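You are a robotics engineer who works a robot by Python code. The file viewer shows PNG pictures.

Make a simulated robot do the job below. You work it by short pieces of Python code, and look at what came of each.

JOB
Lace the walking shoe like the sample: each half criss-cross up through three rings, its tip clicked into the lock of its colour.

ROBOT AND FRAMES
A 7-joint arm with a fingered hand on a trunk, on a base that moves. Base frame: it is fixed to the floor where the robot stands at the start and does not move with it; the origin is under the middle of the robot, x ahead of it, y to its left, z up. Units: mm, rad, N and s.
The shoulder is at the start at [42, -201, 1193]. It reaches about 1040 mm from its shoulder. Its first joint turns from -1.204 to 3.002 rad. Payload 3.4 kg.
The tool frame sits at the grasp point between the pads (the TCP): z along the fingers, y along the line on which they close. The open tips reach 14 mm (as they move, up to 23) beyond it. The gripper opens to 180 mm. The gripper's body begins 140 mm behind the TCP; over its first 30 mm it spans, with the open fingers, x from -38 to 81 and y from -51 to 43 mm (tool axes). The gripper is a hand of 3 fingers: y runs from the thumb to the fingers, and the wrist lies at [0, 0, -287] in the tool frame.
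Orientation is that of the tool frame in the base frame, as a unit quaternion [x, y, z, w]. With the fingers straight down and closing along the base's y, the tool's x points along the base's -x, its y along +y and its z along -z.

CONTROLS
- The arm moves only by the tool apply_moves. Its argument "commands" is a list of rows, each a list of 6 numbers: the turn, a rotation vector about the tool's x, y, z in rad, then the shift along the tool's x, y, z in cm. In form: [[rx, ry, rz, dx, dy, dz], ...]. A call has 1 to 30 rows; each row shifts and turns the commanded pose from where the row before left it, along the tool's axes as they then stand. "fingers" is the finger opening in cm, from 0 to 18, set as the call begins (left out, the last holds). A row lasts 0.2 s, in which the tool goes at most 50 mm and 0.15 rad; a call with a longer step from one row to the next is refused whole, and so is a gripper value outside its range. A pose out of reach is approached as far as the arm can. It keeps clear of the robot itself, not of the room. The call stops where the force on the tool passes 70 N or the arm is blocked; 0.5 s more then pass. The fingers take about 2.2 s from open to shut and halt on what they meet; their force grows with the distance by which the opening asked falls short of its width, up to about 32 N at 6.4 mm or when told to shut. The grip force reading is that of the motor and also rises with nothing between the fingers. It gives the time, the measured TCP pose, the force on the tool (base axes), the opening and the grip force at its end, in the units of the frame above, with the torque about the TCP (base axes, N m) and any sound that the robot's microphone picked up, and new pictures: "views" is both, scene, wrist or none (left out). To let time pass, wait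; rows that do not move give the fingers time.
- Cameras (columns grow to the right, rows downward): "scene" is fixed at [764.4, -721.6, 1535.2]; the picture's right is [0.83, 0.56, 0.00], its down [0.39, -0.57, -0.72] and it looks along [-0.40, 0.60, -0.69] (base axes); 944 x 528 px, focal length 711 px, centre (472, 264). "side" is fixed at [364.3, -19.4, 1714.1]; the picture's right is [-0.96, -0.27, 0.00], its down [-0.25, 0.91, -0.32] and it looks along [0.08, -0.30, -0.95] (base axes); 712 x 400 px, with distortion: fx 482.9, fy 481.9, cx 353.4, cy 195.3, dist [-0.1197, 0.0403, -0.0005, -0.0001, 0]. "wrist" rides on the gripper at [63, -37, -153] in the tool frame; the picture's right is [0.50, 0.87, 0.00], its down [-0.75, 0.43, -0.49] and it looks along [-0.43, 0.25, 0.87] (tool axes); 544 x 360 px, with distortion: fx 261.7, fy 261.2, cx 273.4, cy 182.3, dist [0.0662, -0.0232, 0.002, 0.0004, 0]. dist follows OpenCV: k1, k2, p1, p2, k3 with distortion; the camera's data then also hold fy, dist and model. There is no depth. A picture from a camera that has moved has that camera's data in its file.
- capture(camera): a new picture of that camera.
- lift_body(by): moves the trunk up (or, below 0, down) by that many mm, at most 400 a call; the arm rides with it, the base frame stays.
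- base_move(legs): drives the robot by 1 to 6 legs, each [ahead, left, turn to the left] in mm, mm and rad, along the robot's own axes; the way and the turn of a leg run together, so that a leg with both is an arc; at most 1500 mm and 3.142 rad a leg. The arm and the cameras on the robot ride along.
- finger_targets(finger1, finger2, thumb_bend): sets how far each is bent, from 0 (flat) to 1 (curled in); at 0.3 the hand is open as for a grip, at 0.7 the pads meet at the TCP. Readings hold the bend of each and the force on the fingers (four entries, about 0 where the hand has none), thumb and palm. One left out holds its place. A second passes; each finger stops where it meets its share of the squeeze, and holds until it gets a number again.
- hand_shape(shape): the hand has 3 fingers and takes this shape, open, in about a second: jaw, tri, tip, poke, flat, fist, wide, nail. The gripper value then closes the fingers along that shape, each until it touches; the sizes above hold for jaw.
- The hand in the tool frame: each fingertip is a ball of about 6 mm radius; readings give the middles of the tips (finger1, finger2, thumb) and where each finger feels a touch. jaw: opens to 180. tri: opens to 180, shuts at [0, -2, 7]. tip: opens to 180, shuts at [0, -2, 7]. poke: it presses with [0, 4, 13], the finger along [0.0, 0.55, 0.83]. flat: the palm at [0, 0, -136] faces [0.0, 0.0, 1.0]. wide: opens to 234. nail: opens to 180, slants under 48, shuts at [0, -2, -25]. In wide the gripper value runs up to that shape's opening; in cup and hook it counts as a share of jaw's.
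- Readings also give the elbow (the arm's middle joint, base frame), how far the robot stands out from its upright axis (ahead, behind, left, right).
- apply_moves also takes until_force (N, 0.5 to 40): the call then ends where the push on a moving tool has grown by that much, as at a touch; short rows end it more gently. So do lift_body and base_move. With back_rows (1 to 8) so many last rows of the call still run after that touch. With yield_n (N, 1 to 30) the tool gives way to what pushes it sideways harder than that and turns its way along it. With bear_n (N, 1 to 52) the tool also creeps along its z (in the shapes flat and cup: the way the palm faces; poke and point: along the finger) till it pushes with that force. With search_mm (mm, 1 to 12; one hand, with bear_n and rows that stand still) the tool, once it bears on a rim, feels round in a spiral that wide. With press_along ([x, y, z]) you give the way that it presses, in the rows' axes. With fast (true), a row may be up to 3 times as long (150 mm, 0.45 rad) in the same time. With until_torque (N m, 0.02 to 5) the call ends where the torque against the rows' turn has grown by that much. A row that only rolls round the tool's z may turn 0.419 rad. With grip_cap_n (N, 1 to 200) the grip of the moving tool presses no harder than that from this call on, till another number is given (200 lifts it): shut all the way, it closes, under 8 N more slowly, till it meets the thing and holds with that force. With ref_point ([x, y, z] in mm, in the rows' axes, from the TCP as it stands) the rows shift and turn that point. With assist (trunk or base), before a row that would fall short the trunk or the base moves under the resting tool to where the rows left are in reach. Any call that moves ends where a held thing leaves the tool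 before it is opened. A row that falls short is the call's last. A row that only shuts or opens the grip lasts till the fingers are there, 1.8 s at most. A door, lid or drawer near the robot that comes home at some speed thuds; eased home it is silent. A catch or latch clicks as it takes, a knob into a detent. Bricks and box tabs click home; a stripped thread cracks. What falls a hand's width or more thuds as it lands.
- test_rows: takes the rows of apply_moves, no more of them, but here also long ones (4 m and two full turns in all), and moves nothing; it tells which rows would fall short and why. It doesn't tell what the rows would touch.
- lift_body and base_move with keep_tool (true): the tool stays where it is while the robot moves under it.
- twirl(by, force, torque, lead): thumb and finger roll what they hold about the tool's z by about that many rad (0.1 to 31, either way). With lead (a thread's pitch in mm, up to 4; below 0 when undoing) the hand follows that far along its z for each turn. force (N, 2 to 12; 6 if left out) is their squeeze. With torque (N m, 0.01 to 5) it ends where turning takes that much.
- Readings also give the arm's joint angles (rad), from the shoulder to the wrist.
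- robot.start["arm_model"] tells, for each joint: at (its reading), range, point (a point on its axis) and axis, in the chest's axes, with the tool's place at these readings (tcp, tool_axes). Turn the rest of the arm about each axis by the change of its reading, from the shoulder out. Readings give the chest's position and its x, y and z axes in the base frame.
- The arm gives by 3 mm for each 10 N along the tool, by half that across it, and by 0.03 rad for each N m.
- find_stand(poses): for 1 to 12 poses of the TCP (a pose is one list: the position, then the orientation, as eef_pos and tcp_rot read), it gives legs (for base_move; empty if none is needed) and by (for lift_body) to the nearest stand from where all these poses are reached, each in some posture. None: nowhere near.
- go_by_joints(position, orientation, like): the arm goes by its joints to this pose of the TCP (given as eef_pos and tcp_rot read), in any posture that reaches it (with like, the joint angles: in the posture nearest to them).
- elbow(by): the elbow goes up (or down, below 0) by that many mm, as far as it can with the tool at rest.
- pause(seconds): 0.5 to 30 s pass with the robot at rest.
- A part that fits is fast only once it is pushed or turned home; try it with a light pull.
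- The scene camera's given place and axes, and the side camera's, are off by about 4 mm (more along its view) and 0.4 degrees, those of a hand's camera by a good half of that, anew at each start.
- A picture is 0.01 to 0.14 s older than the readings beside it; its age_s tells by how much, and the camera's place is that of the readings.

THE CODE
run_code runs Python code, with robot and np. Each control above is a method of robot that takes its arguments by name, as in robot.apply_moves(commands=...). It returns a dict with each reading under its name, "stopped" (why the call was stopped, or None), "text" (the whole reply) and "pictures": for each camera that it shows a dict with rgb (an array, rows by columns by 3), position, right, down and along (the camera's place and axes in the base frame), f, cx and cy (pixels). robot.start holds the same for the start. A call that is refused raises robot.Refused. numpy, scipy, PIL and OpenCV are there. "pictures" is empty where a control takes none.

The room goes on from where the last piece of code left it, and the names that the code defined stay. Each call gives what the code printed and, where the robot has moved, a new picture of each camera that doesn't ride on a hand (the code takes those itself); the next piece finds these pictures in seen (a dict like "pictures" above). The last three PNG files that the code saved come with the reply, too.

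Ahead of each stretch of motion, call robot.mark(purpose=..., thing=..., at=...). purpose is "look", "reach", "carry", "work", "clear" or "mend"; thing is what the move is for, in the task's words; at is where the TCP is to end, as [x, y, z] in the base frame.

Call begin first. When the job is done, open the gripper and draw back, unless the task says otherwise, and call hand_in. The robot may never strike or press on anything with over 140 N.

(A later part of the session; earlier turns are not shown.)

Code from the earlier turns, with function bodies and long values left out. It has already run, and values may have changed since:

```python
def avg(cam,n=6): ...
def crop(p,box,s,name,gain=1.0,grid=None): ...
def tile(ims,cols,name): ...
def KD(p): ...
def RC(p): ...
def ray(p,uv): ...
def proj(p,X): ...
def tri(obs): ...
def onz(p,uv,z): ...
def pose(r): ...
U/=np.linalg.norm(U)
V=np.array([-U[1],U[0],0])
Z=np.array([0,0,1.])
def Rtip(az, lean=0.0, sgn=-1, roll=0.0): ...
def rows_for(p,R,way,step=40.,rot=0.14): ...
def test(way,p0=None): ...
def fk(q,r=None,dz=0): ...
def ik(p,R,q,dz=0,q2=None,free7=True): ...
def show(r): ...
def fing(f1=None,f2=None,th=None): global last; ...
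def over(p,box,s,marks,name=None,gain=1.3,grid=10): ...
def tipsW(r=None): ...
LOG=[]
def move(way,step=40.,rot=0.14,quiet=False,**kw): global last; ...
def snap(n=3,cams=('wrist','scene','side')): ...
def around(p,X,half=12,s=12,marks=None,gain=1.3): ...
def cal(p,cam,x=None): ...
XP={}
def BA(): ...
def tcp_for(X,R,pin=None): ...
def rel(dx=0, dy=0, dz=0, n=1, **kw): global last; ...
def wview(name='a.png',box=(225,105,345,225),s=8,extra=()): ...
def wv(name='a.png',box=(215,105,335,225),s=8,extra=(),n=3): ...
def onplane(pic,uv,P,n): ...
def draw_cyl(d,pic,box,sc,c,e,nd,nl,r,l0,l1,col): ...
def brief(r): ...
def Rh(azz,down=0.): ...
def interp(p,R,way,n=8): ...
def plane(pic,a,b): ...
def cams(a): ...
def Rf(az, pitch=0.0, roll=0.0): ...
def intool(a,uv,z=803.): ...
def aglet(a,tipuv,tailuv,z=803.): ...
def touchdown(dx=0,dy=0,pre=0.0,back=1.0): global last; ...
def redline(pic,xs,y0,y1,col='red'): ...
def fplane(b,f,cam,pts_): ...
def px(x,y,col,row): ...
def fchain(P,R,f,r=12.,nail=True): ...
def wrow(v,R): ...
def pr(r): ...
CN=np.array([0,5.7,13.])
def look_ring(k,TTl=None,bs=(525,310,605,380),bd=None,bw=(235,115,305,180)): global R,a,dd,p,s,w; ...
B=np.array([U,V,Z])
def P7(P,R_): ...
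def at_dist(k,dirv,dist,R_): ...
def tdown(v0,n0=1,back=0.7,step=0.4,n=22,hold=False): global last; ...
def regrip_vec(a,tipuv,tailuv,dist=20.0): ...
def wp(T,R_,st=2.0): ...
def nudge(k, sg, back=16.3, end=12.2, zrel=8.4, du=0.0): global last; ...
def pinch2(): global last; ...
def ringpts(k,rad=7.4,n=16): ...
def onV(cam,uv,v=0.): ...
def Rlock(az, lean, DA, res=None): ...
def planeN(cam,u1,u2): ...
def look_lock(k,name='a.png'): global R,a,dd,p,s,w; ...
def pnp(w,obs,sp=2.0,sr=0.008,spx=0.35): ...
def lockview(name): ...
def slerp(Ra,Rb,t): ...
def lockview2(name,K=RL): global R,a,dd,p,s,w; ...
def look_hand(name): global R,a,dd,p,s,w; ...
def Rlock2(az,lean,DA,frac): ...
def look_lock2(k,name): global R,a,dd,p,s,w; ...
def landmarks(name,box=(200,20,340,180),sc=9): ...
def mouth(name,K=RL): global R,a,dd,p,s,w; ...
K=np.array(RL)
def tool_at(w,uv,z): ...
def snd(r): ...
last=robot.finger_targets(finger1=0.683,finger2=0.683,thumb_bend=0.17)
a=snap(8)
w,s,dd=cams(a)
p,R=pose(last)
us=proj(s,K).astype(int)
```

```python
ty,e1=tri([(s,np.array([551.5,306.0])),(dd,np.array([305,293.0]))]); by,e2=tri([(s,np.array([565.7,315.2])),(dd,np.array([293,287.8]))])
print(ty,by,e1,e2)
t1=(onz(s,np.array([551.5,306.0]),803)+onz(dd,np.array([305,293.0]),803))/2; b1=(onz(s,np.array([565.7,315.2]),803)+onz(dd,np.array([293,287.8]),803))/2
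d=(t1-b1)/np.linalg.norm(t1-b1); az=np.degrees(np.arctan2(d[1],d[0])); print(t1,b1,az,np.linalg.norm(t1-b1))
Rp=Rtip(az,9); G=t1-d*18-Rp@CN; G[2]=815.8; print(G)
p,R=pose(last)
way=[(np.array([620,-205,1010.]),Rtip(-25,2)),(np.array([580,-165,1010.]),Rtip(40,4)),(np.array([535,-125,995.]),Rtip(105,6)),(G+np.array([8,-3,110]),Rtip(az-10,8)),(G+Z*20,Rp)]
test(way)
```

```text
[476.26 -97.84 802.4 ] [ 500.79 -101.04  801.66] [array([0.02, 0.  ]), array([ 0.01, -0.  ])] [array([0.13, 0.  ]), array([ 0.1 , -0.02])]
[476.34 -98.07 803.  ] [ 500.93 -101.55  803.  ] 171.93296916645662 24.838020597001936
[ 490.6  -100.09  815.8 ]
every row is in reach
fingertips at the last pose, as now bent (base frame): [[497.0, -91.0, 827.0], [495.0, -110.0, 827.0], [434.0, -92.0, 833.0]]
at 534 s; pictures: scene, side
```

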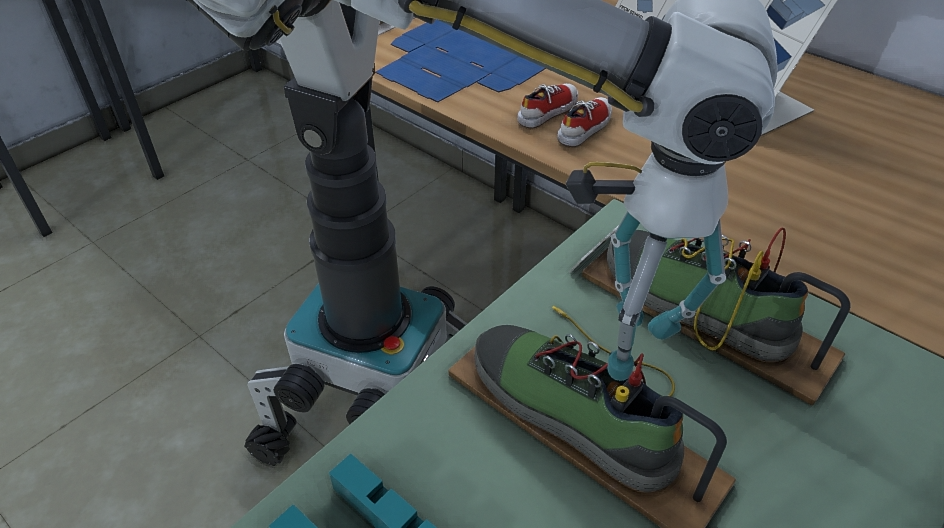

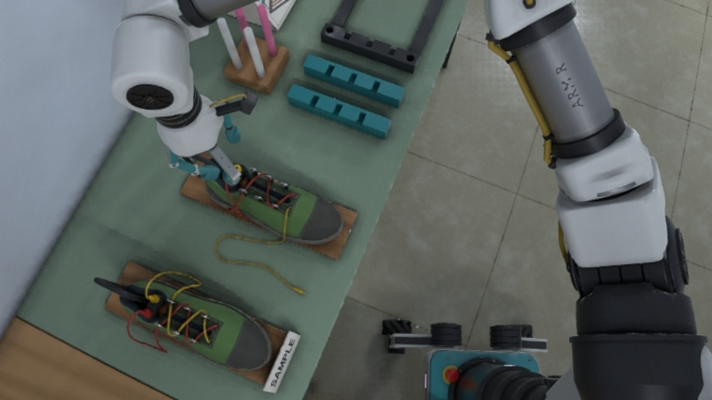

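```python
robot.mark(purpose='reach',thing='tip of the yellow half of the lace',at=[float(x) for x in G])
move(way,step=35,rot=0.145,quiet=True,grip_cap_n=6); pr(last)
a=snap(6); w,s,dd=cams(a); p,R=pose(last)
tile([over(w,(225,105,315,185),10.5,[(t1,0.4),(b1,0.4)],None,1.2,10),crop(a['wrist'],(0,0,544,360),1.7,None,1.2,50)],2,'y2.png')
```

```text
err [ 1.7   0.79 -1.8 ] [ 0.08 -0.14 -0.08]
t 542.1 None fingers pos [492.3, -99.3, 834.0] ff [0.0, 0.0, 0.0] gf 0.0 tips [[10.2, 4.8, 7.0], [-9.3, 6.0, 7.5], [0.1, -115.1, -1.0]] touch None
at 542 s; pictures: scene, side, y2.png
```

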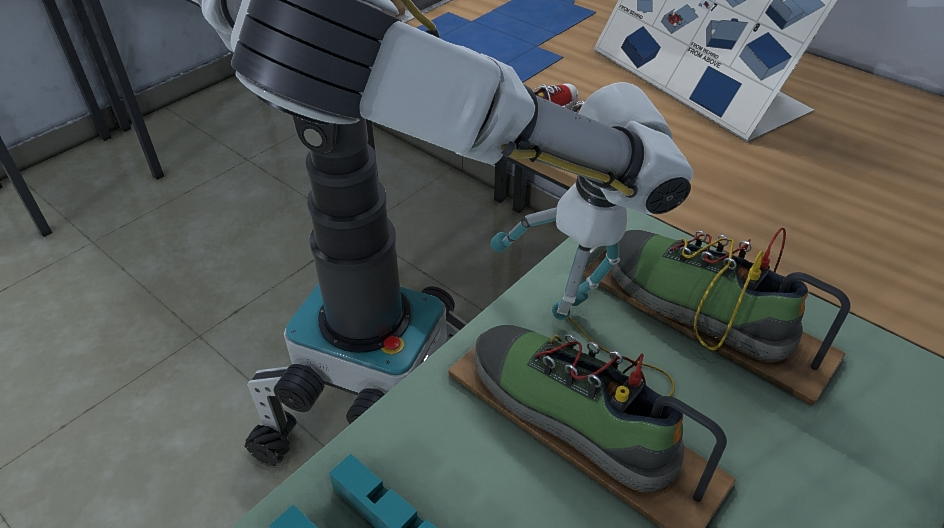

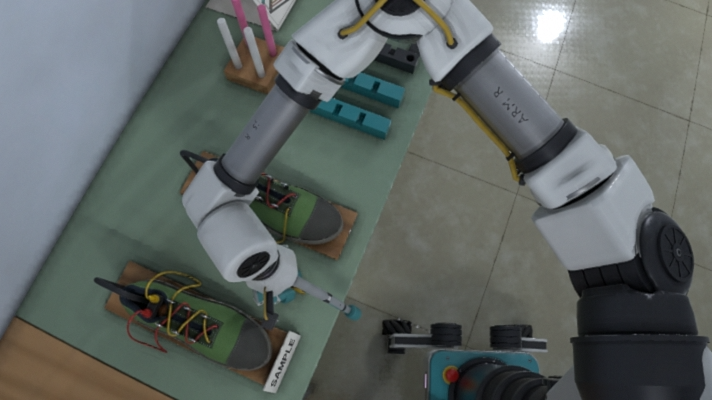

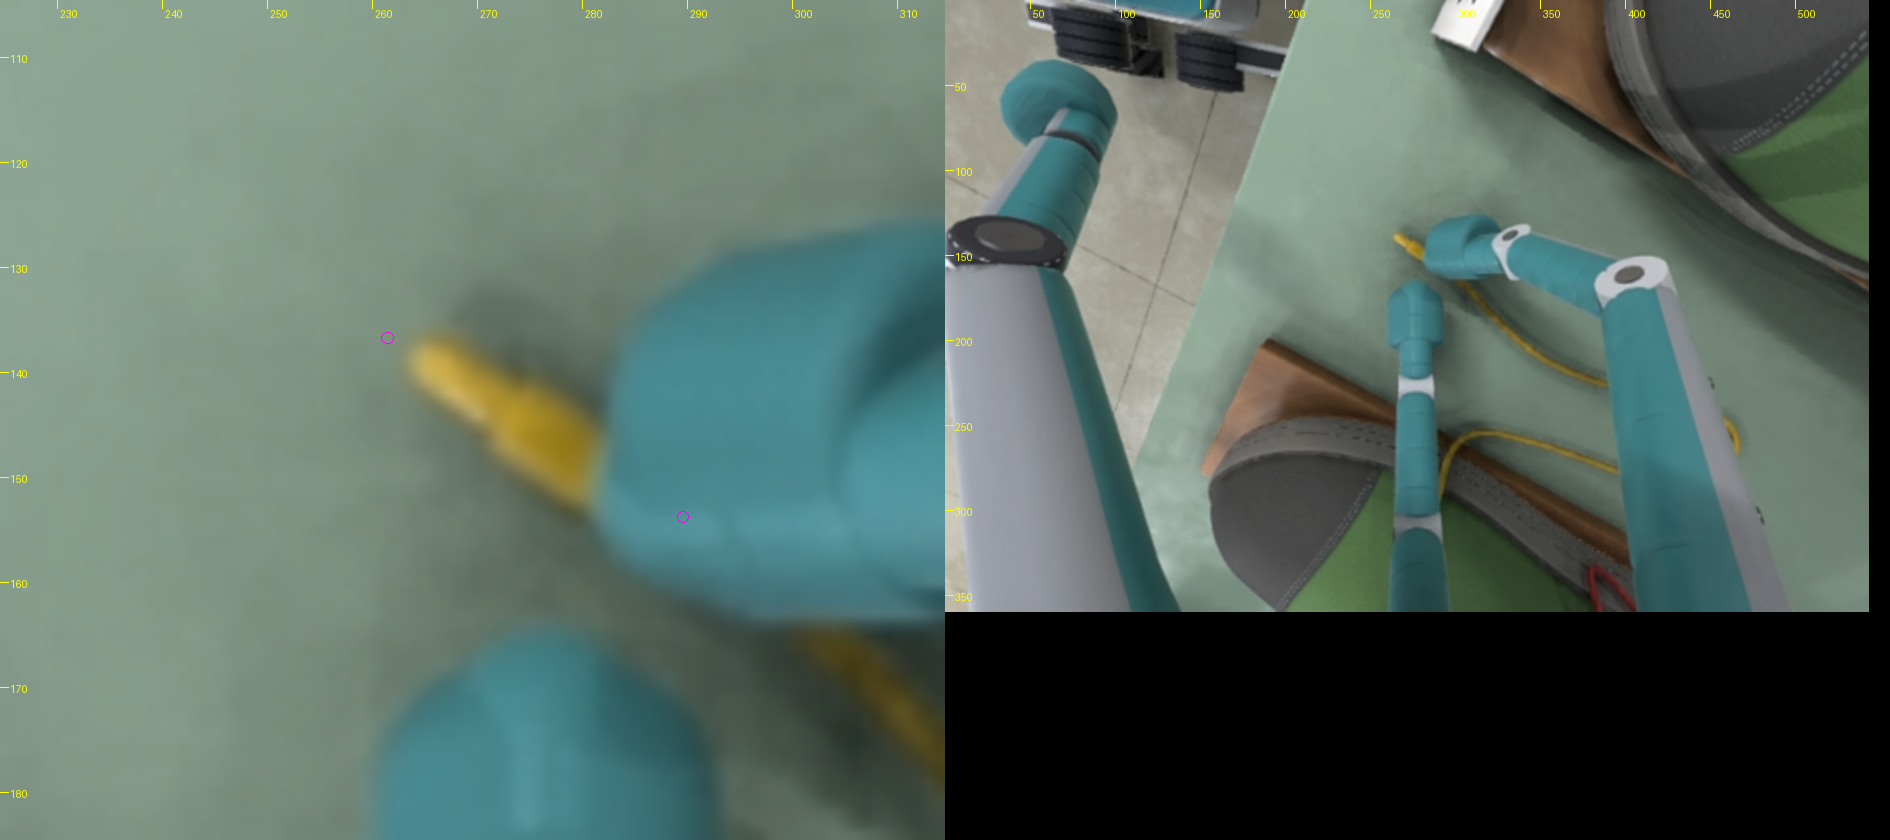

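```python
dv=regrip_vec(a,(263.8,138.0),(280,148.7),18.3)
tdown([dv[0],dv[1],-13.5],n0=3,back=0.45)
a=snap(6); w,s,dd=cams(a); p,R=pose(last)
crop(a['wrist'],(235,120,315,190),12,'y3.png',1.3,5)
```

```text
tip [478.37 -98.27 803.  ] tail [ 492.73 -100.91  803.  ] len 14.6 az 169.6
tool [-1.01 -8.99 32.78] [-1.59  5.43 30.52]
dv [  0.47  -1.79 -17.28]
t 547.4 stopped in row 26: the held thing left the tool; the commanded pose is now the measured one fingers pos [492.0, -101.8, 816.3] ff [0.2, 1.5, 0.0] gf 1.0 tips [[9.6, 5.5, 7.3], [-8.2, 5.8, 7.9], [0.1, -115.1, -1.0]] touch [None, [-5.9, 9.4, 15.6], None]
['a touch in row 20; it went on from row 26']
t 548.1 None fingers pos [492.8, -101.8, 815.7] ff [0.0, 0.3, 0.0] gf 0.6 tips [[9.0, 5.7, 6.9], [-11.6, 2.6, 6.8], [0.1, -115.1, -1.0]] touch [None, [-8.9, 6.0, 15.0], None]
t 548.6 None fingers pos [493.2, -102.0, 815.1] ff [0.1, 0.1, 0.1] gf 0.1 tips [[9.0, 4.9, 7.9], [-7.8, 7.1, 6.8], [0.1, -115.1, -1.0]] touch None
at 549 s; pictures: scene, side, y3.png
```

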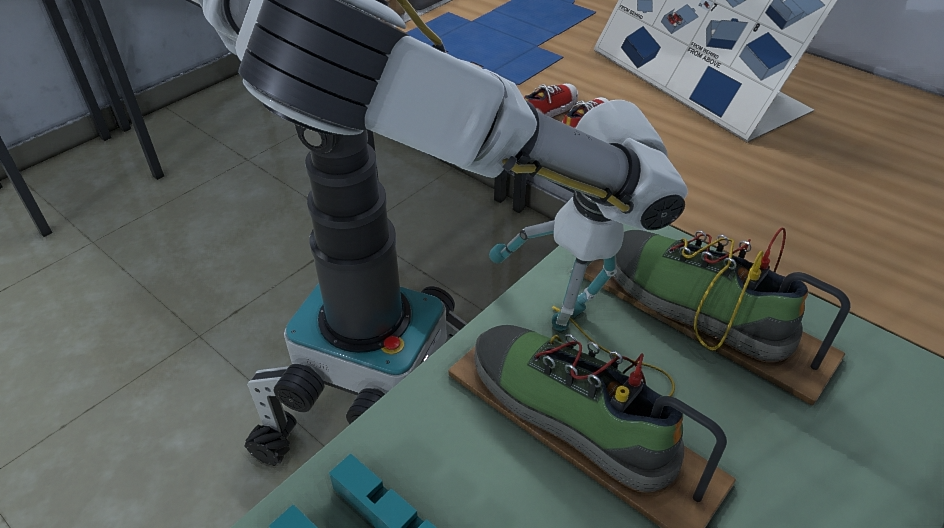

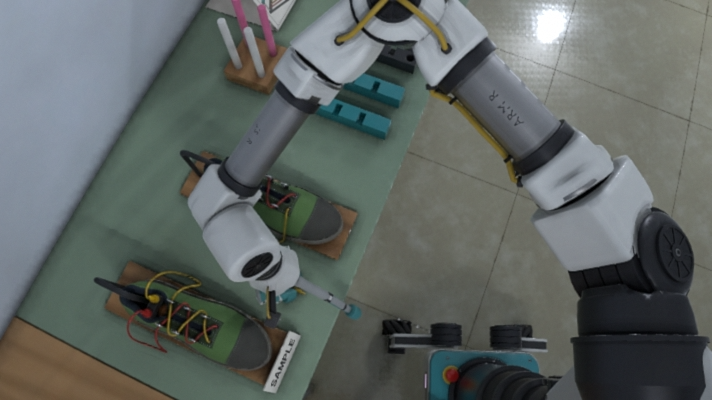

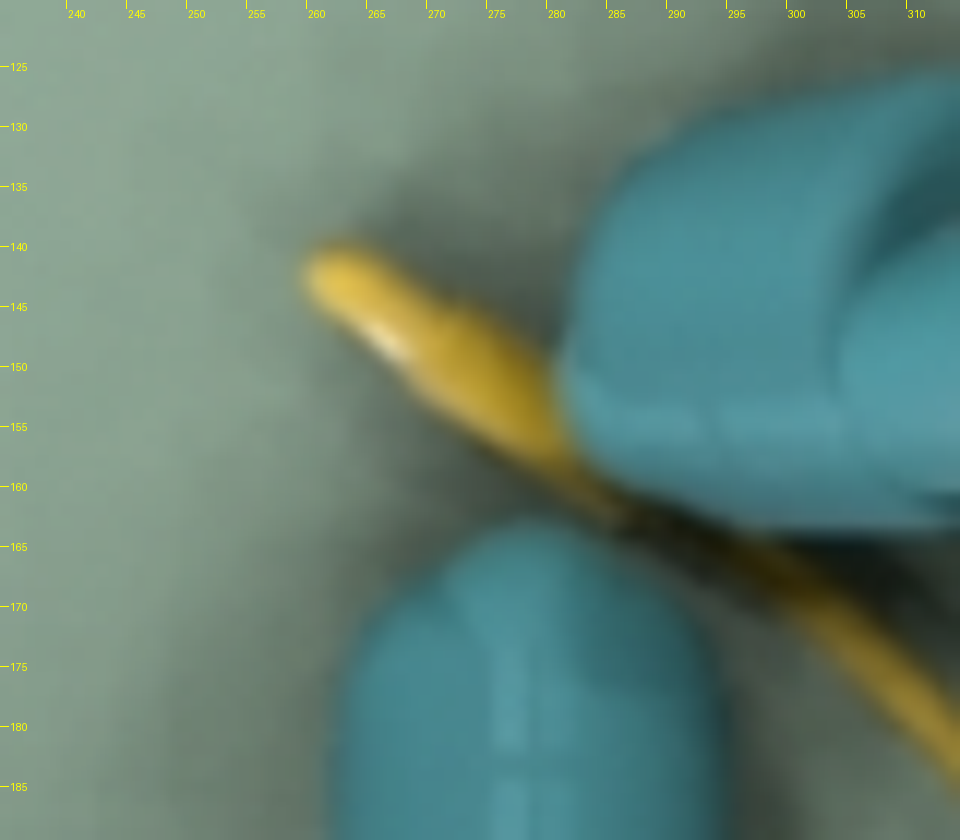

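```python
print(intool(a,(260.3,141.7)),intool(a,(280,154.6)))
last=robot.finger_targets(finger1=0.70,finger2=0.70); pr(last)
last=robot.finger_targets(finger1=0.726,finger2=0.726); pr(last)
a=snap(6); w,s,dd=cams(a); p,R=pose(last)
crop(a['wrist'],(235,120,315,190),12,'y4.png',1.3,5)
```

```text
[  2.56 -14.56  14.53] [ 1.97  1.34 12.05]
t 550.0 None fingers pos [493.5, -102.1, 815.5] ff [0.7, 1.1, 0.0] gf 0.9 tips [[6.3, 3.4, 6.7], [-4.5, 1.7, 7.5], [0.1, -115.1, -1.0]] touch [[1.0, 3.2, 11.9], [-0.8, 3.1, 11.4], None]
t 551.0 None fingers pos [493.3, -102.0, 815.2] ff [2.9, 3.0, 0.0] gf 3.0 tips [[4.9, 1.7, 6.9], [-5.0, 1.9, 7.0], [0.1, -115.1, -1.0]] touch [[2.5, 3.1, 13.2], [-2.3, 3.5, 13.0], None]
at 551 s; pictures: scene, side, y4.png
```

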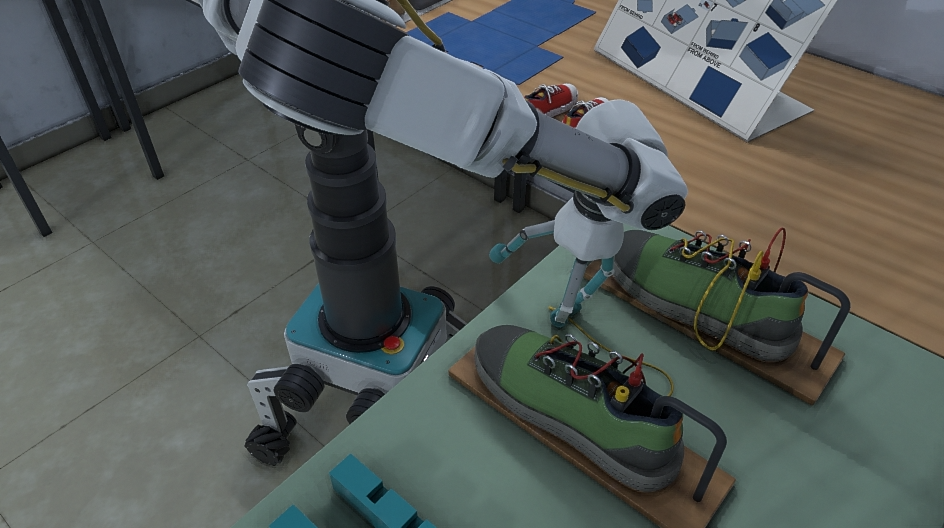

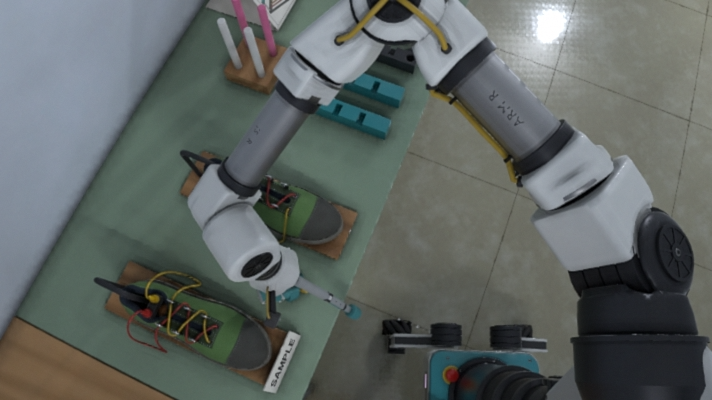

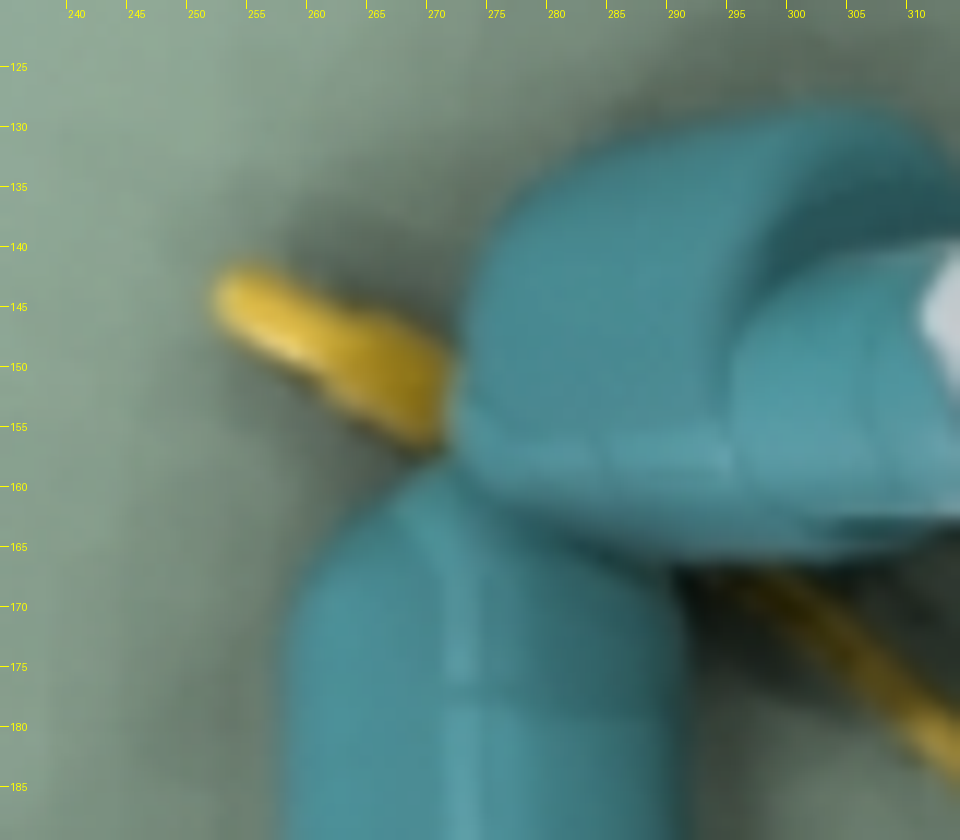

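```python
last=robot.finger_targets(finger1=0.693,finger2=0.693); pr(last)
p,R=pose(last)
last=robot.apply_moves(commands=[wrow([0,0,-0.4],R)]*2+[[0]*6]); pr(last); print(last['force'])
last=robot.finger_targets(finger1=0.726,finger2=0.726); pr(last); print(last['force'])
a=snap(6); w,s,dd=cams(a); p,R=pose(last)
crop(a['wrist'],(235,120,315,190),12,'y5.png',1.3,5)
```

```text
t 552.1 None fingers pos [493.4, -102.0, 815.2] ff [0.0, 0.0, 0.0] gf 0.2 tips [[6.9, 4.6, 7.8], [-7.8, 3.7, 7.7], [0.1, -115.1, -1.0]] touch None
t 552.8 None fingers pos [492.6, -101.6, 815.7] ff [0.0, 0.0, 0.0] gf 0.0 tips [[6.9, 4.6, 7.8], [-7.8, 3.7, 7.7], [0.1, -115.1, -1.0]] touch None
[0.5, -0.2, -0.1]
t 553.9 None fingers pos [492.4, -101.5, 816.0] ff [3.8, 3.8, 0.0] gf 4.2 tips [[5.0, 2.2, 5.7], [-4.2, 2.1, 6.4], [0.1, -115.1, -1.0]] touch [[1.8, 3.9, 12.9], [-2.4, 4.8, 12.1], None]
[-0.7, 0.5, -0.1]
at 554 s; pictures: scene, side, y5.png
```

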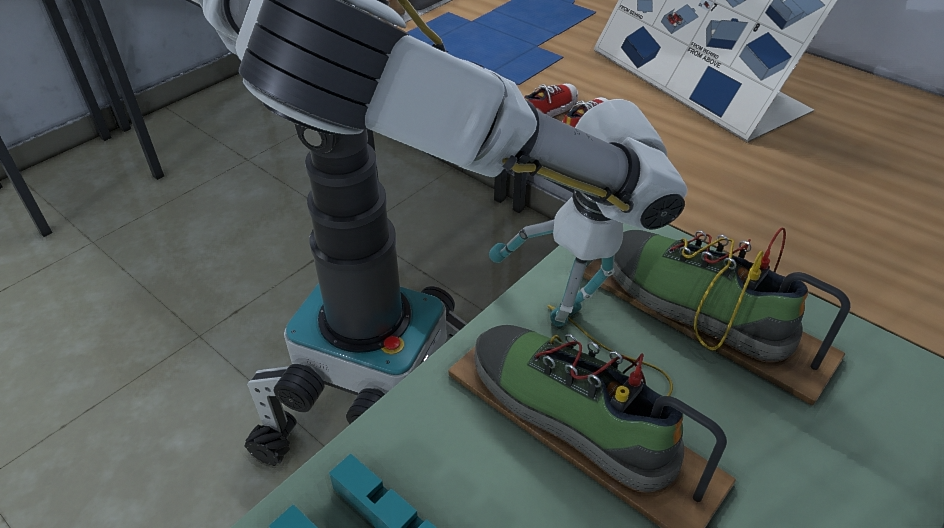

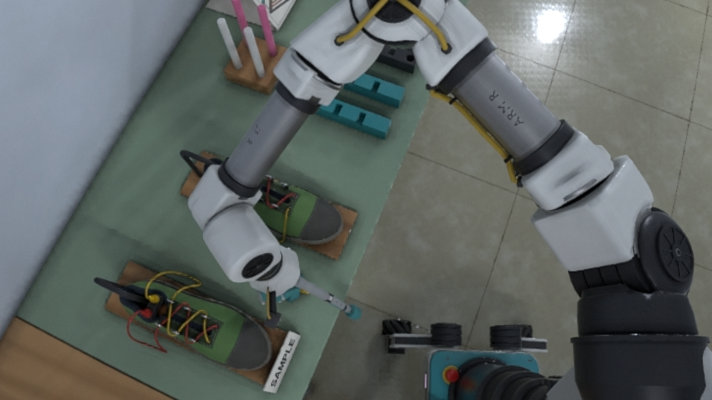

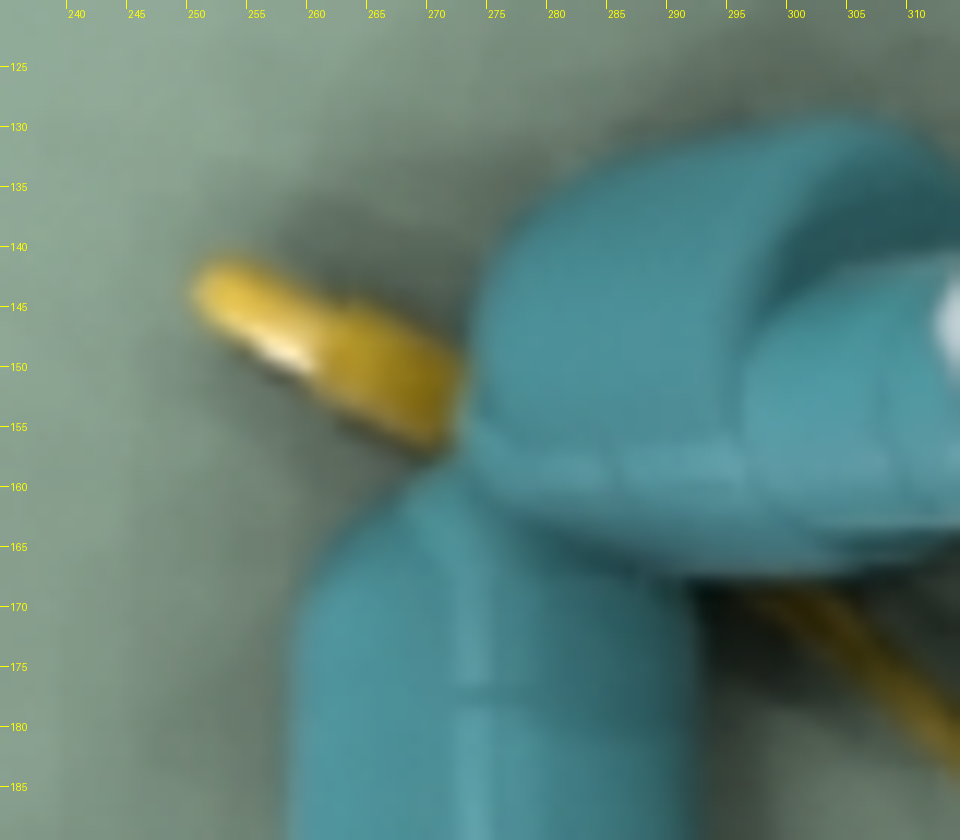

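```python
print('tip now',intool(a,(250.8,143.3)),intool(a,(272,153.6)))
for T_ in [(0,-14.5,16.5),(-1.1,-15.5,17.2),(0,4.3,12.5),(0,-19.5,15.3)]: print(T_,proj(w,p+R@np.array(T_)))
ims=[]
for i in (103,111,122,150,170,len(LOG)-1):
    ims.append(crop(LOG[i]['wrist'],(240,125,310,185),8.5,None,1.3,5))
tile(ims,3,'cmp.png')
```

```text
tip now [ -3.02 -19.36  16.17] [-1.48 -3.33 13.67]
(0, -14.5, 16.5) [259.08 142.87]
(-1.1, -15.5, 17.2) [257.11 143.12]
(0, 4.3, 12.5) [282.54 157.58]
(0, -19.5, 15.3) [252.55 140.06]
at 554 s; pictures: cmp.png
```

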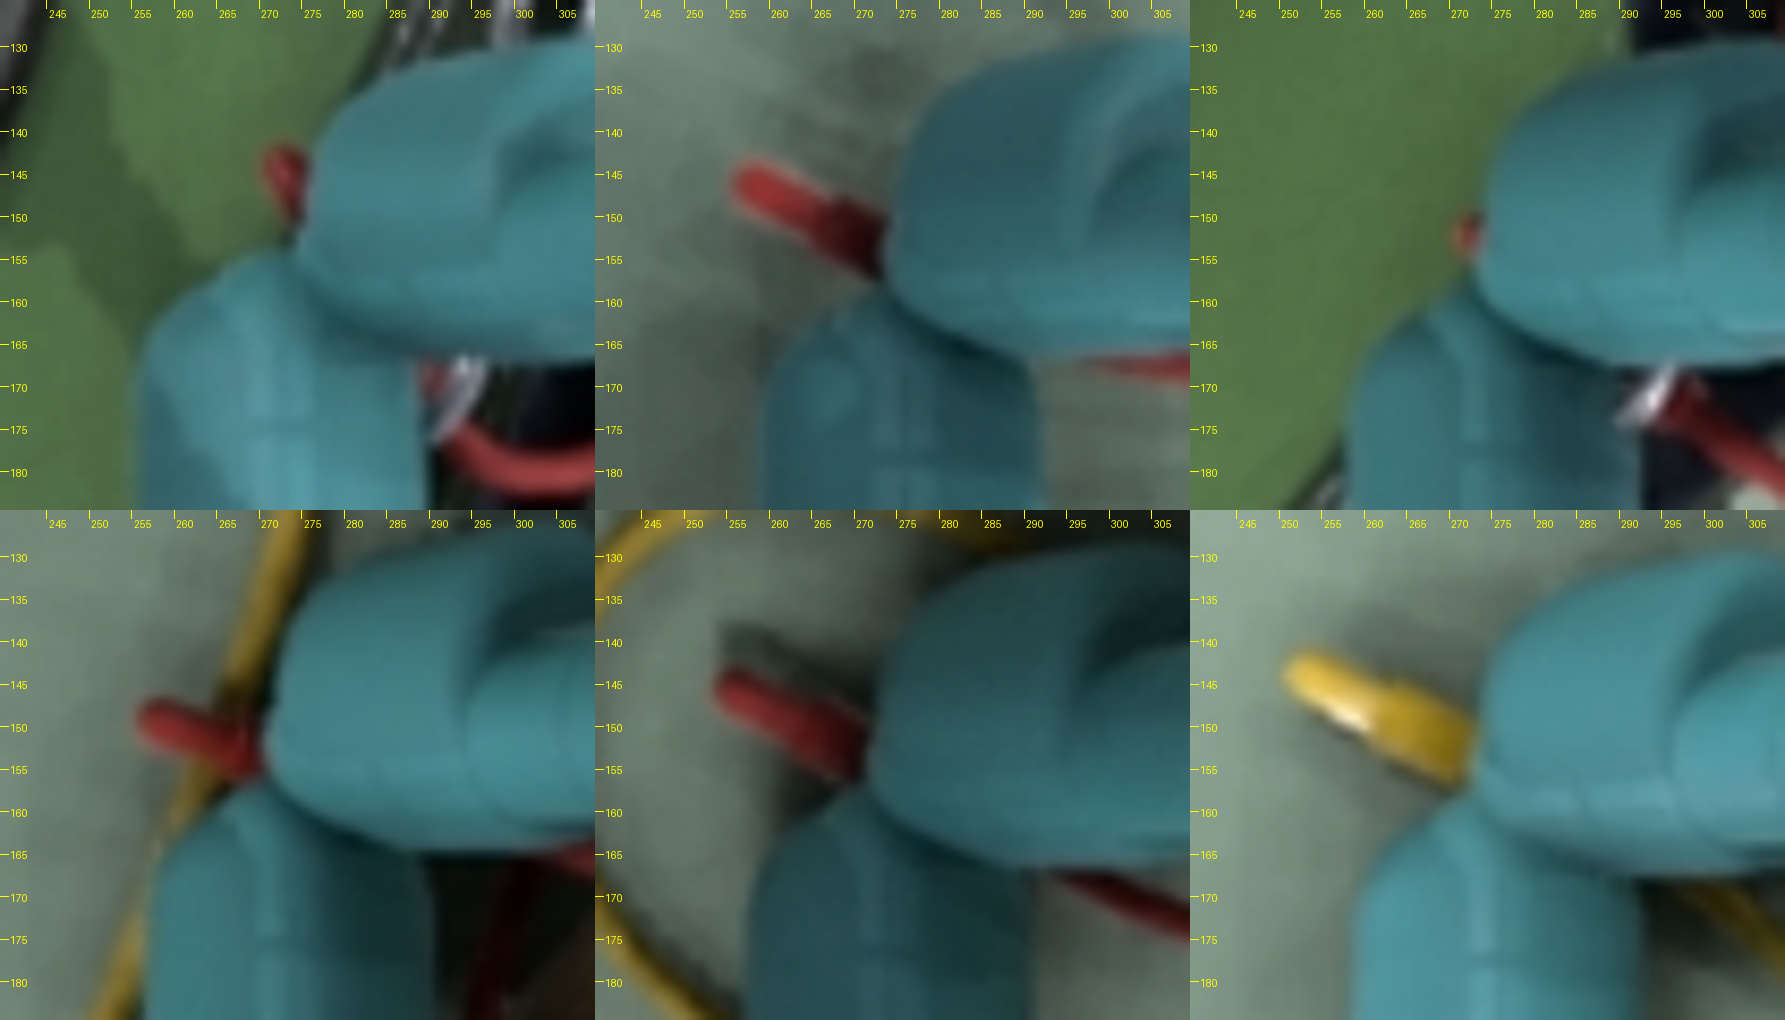

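```python
last=robot.finger_targets(finger1=0.693,finger2=0.693); pr(last)
p,R=pose(last); t_=-R[:,1].copy(); t_[2]=0; t_/=np.linalg.norm(t_)
last=robot.apply_moves(commands=[wrow(t_*1.7+np.array([0,0,-0.15]),R)]*2+[[0]*6]); pr(last); print(last['force'])
last=robot.finger_targets(finger1=0.726,finger2=0.726); pr(last); print(last['force'])
a=snap(6); w,s,dd=cams(a); p,R=pose(last)
crop(a['wrist'],(240,125,310,185),12,'y6.png',1.3,5)
```

```text
t 554.8 None fingers pos [492.6, -101.6, 815.7] ff [0.0, 0.1, 0.0] gf 0.1 tips [[7.4, 4.2, 6.5], [-7.8, 4.3, 7.7], [0.1, -115.1, -1.0]] touch None
t 555.9 None fingers pos [488.0, -101.1, 815.7] ff [0.9, 0.1, 0.1] gf 0.4 tips [[7.9, 3.5, 6.8], [-7.7, 3.8, 6.9], [0.1, -115.1, -1.0]] touch [[4.6, 7.0, 14.3], None, None]
[-0.2, 0.7, 1.8]
t 556.8 None fingers pos [488.1, -101.2, 815.7] ff [3.6, 3.6, 0.1] gf 3.6 tips [[4.7, 2.3, 6.8], [-5.3, 1.2, 5.7], [0.1, -115.1, -1.0]] touch [[2.2, 3.2, 12.0], [-2.3, 2.6, 11.7], None]
[0.0, 0.0, 1.6]
at 557 s; pictures: scene, side, y6.png
```

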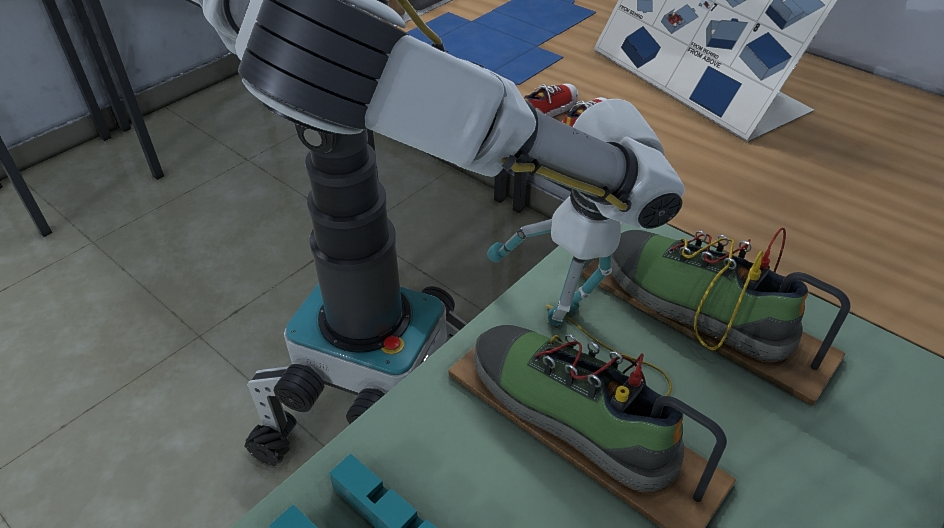

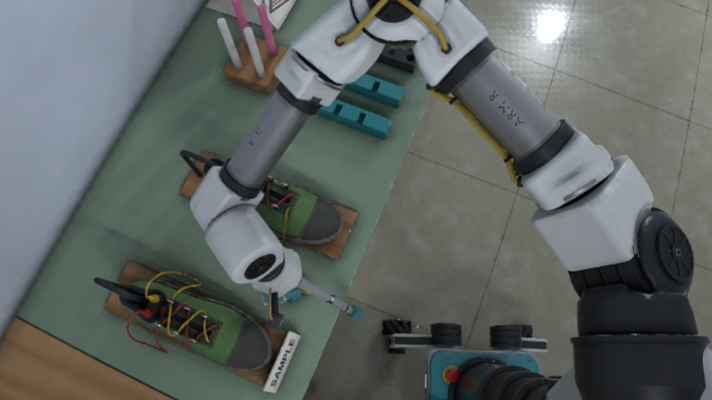

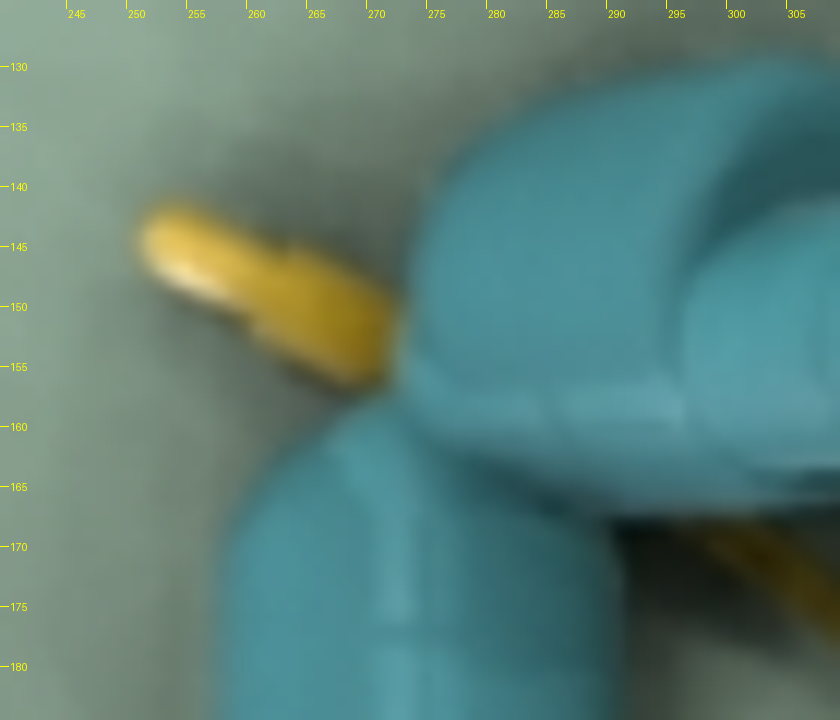

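```python
TT=np.array([-2.,-17.5,17.])
K1=np.array(XP['R1']); Rr=Rtip(-97,4)
stop=K1+V*6-U*12+Z*12-Rr@TT
robot.mark(purpose='carry',thing='yellow tip to the first ring on the right',at=[float(x) for x in stop])
p,R=pose(last)
way=[(p+Z*6,R,3),(p+Z*26,R,10),(np.array([492,-108,900.]),Rtip(160,8)),(np.array([503,-125,965.]),Rtip(100,6)),(np.array([512,-140,978.]),Rtip(30,5)),(np.array([518,-150,975.]),Rtip(-40,4)),(np.array([524,-168,962.]),Rr),(stop-U*16+V*26+Z*8,Rr),(stop,Rr,12)]
print(stop)
move(way,step=22,rot=0.11,quiet=True); pr(last)
look_ring('R1',TT)
```

```text
[ 544.63 -234.3   933.63]
  err [-0.33 -2.7  -0.63] [-0.14 -0.01 -0.12]
t 569.4 None fingers pos [544.3, -237.0, 933.0] ff [3.8, 3.8, 0.1] gf 3.9 tips [[4.7, 2.3, 6.8], [-3.7, 2.5, 6.3], [0.1, -115.1, -1.0]] touch [[2.3, 4.5, 12.7], [-0.9, 4.3, 12.0], None]
tip-ring (U,V,Z) [-12.03   3.24  11.42]
at 569 s; pictures: scene, side, a.png
```

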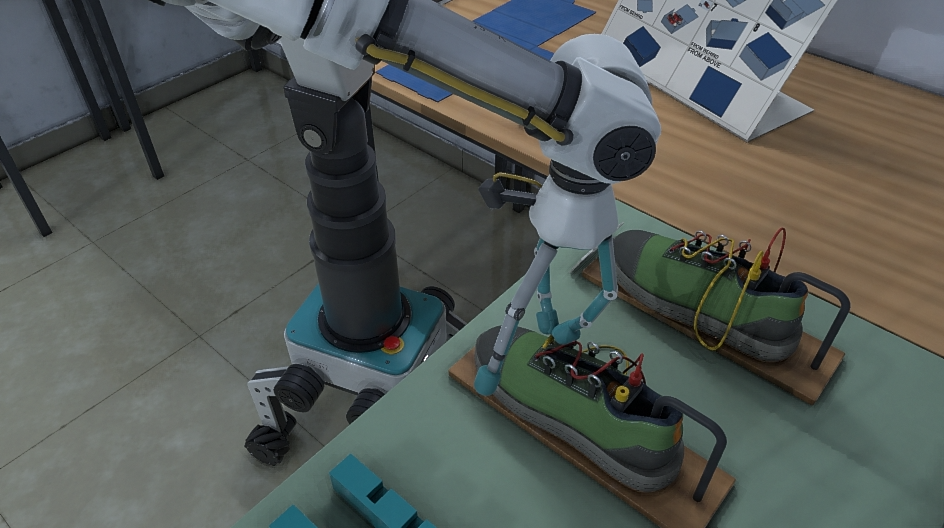

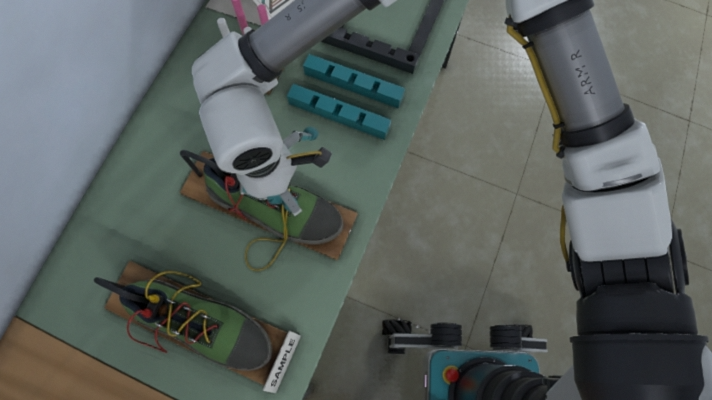

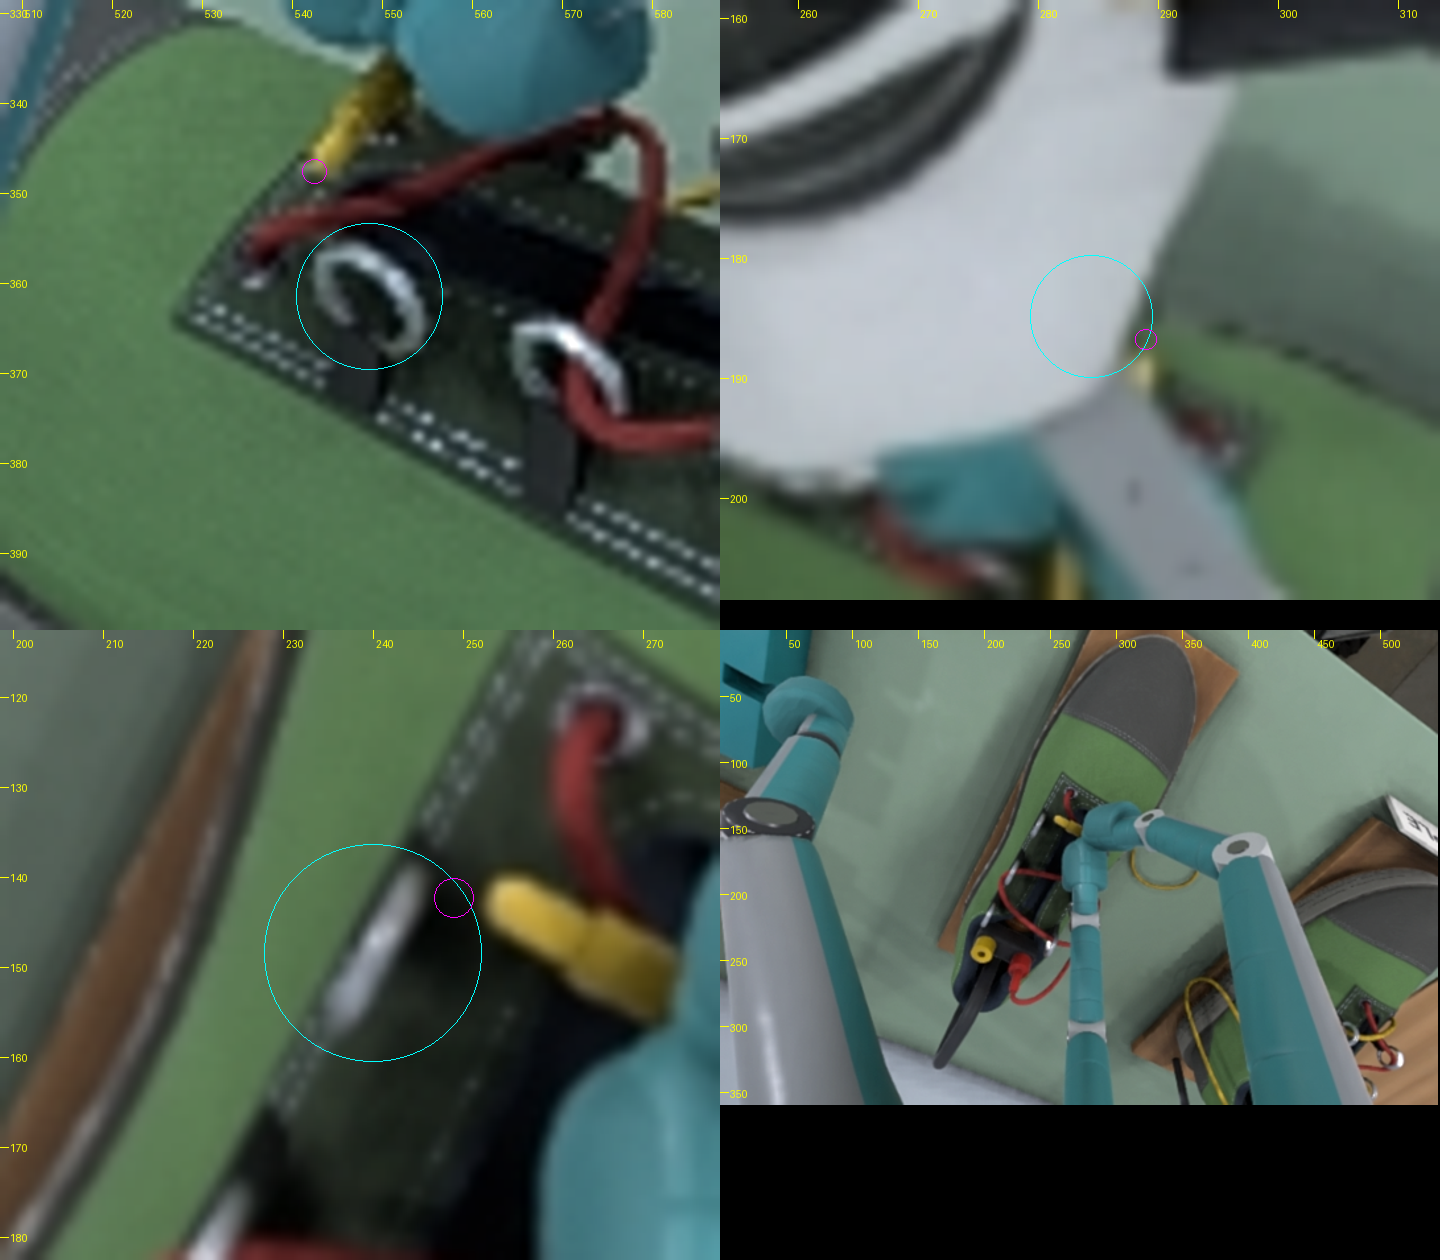

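```python
tip,e=tri([(s,np.array([542.7,347.4])),(w,np.array([252.9,141.6]))]); print('tip-ring',B@(tip-K1),e,'TT',R.T@(tip-p))
n1=planeN(s,(543.3,346.6),(550.6,337.5)); n2=planeN(w,(255,142.7),(272,152.3)); dA=np.cross(n1,n2); dA/=np.linalg.norm(dA); dA*=np.sign(dA@(-V)); print('dir',B@dA,'pitch',np.degrees(np.arcsin(-dA[2])),R.T@dA)
tile([crop(a['side'],(225,180,325,285),8.5,None,1.4,10),crop(a['scene'],(530,300,620,380),10.5,None,1.5,10)],2,'y7.png')
```

```text
tip-ring [-13.02   5.44   8.96] [array([ 0.06, -0.02]), array([-0.03, -0.09])] TT [ -1.01 -15.13  19.29]
dir [ 0.06 -0.99 -0.16] pitch 9.009732137192396 [-0.06 -0.97  0.23]
at 569 s; pictures: y7.png
```

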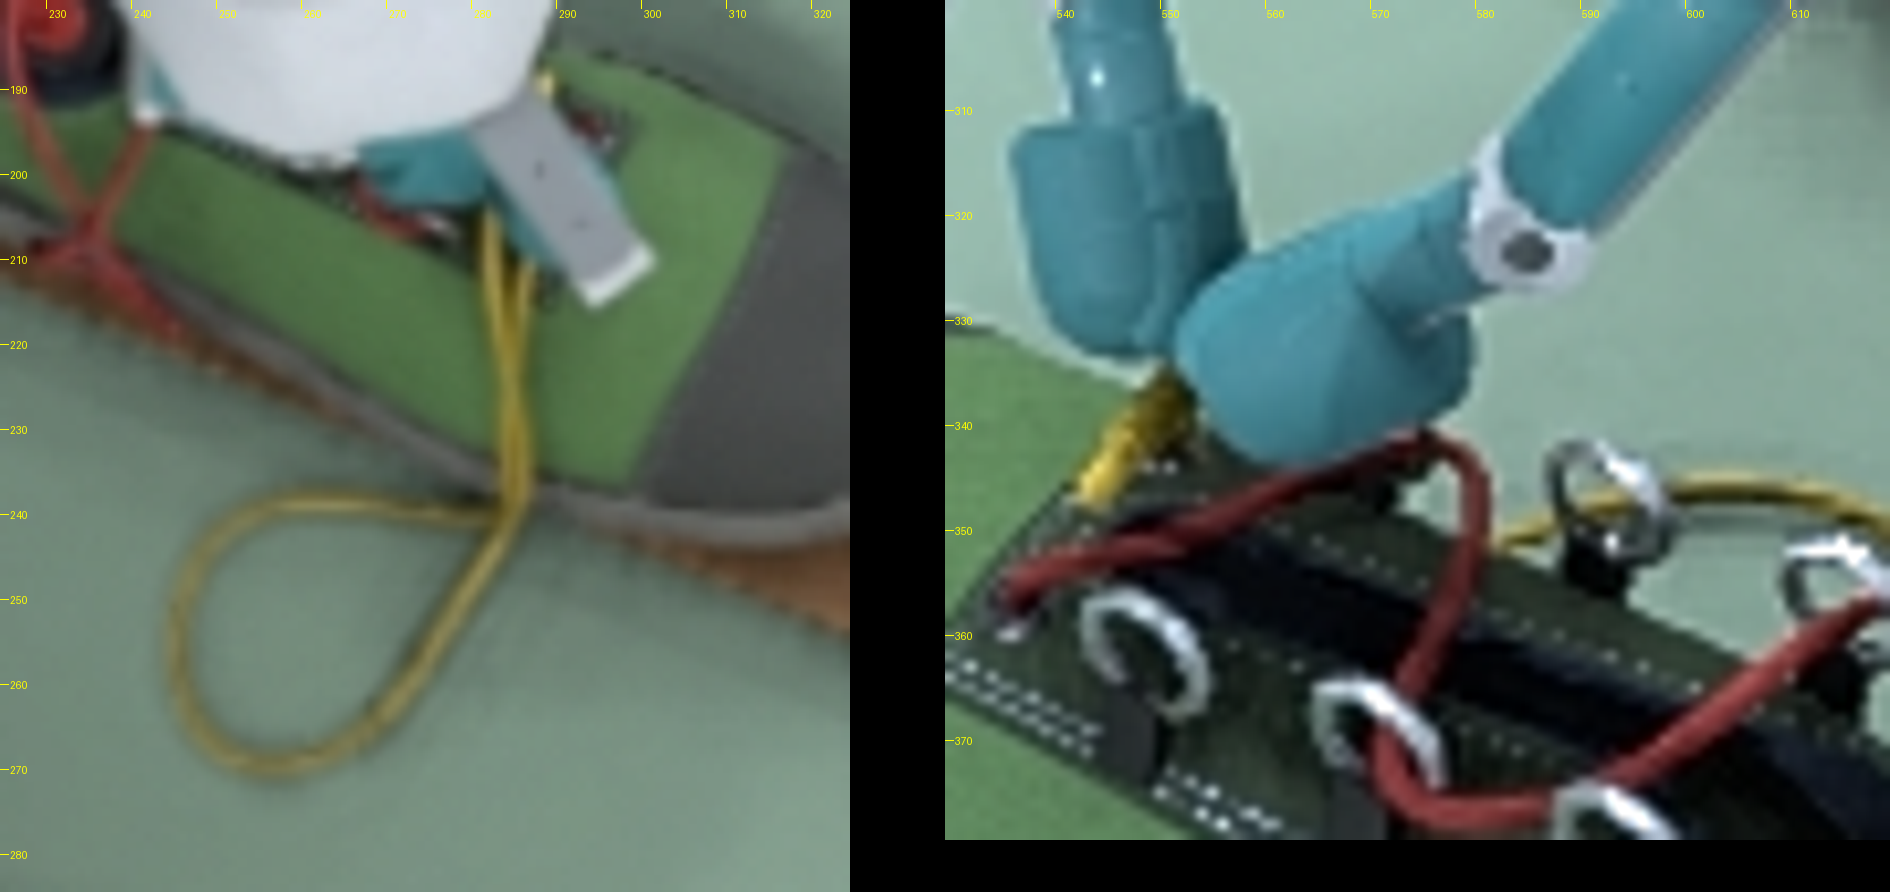

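```python
TT=R.T@(tip-p)
robot.mark(purpose='carry',thing='yellow tip through the first ring on the right',at=[float(x) for x in K1-V*11-Rtip(-97,15)@TT])
way=[wp(K1+B.T@np.array([-8,4.8,2.5]),Rtip(-98,5.5),4),wp(K1+B.T@np.array([0,3.5,0.5]),Rtip(-99,7),3)]
move(way,quiet=True,until_force=1.2); pr(last)
look_ring('R1',TT)
```

```text
err [ 0.63  1.09 -0.9 ] [ 0.21 -0.1   0.15]
t 571.1 None fingers pos [558.3, -238.6, 922.8] ff [3.9, 4.0, 0.0] gf 4.0 tips [[4.7, 2.3, 6.8], [-3.7, 2.5, 6.3], [0.1, -115.1, -1.0]] touch [[2.1, 4.0, 12.8], [-1.2, 3.7, 12.0], None]
tip-ring (U,V,Z) [ 0.56  4.73 -0.46]
at 571 s; pictures: scene, side, a.png
```

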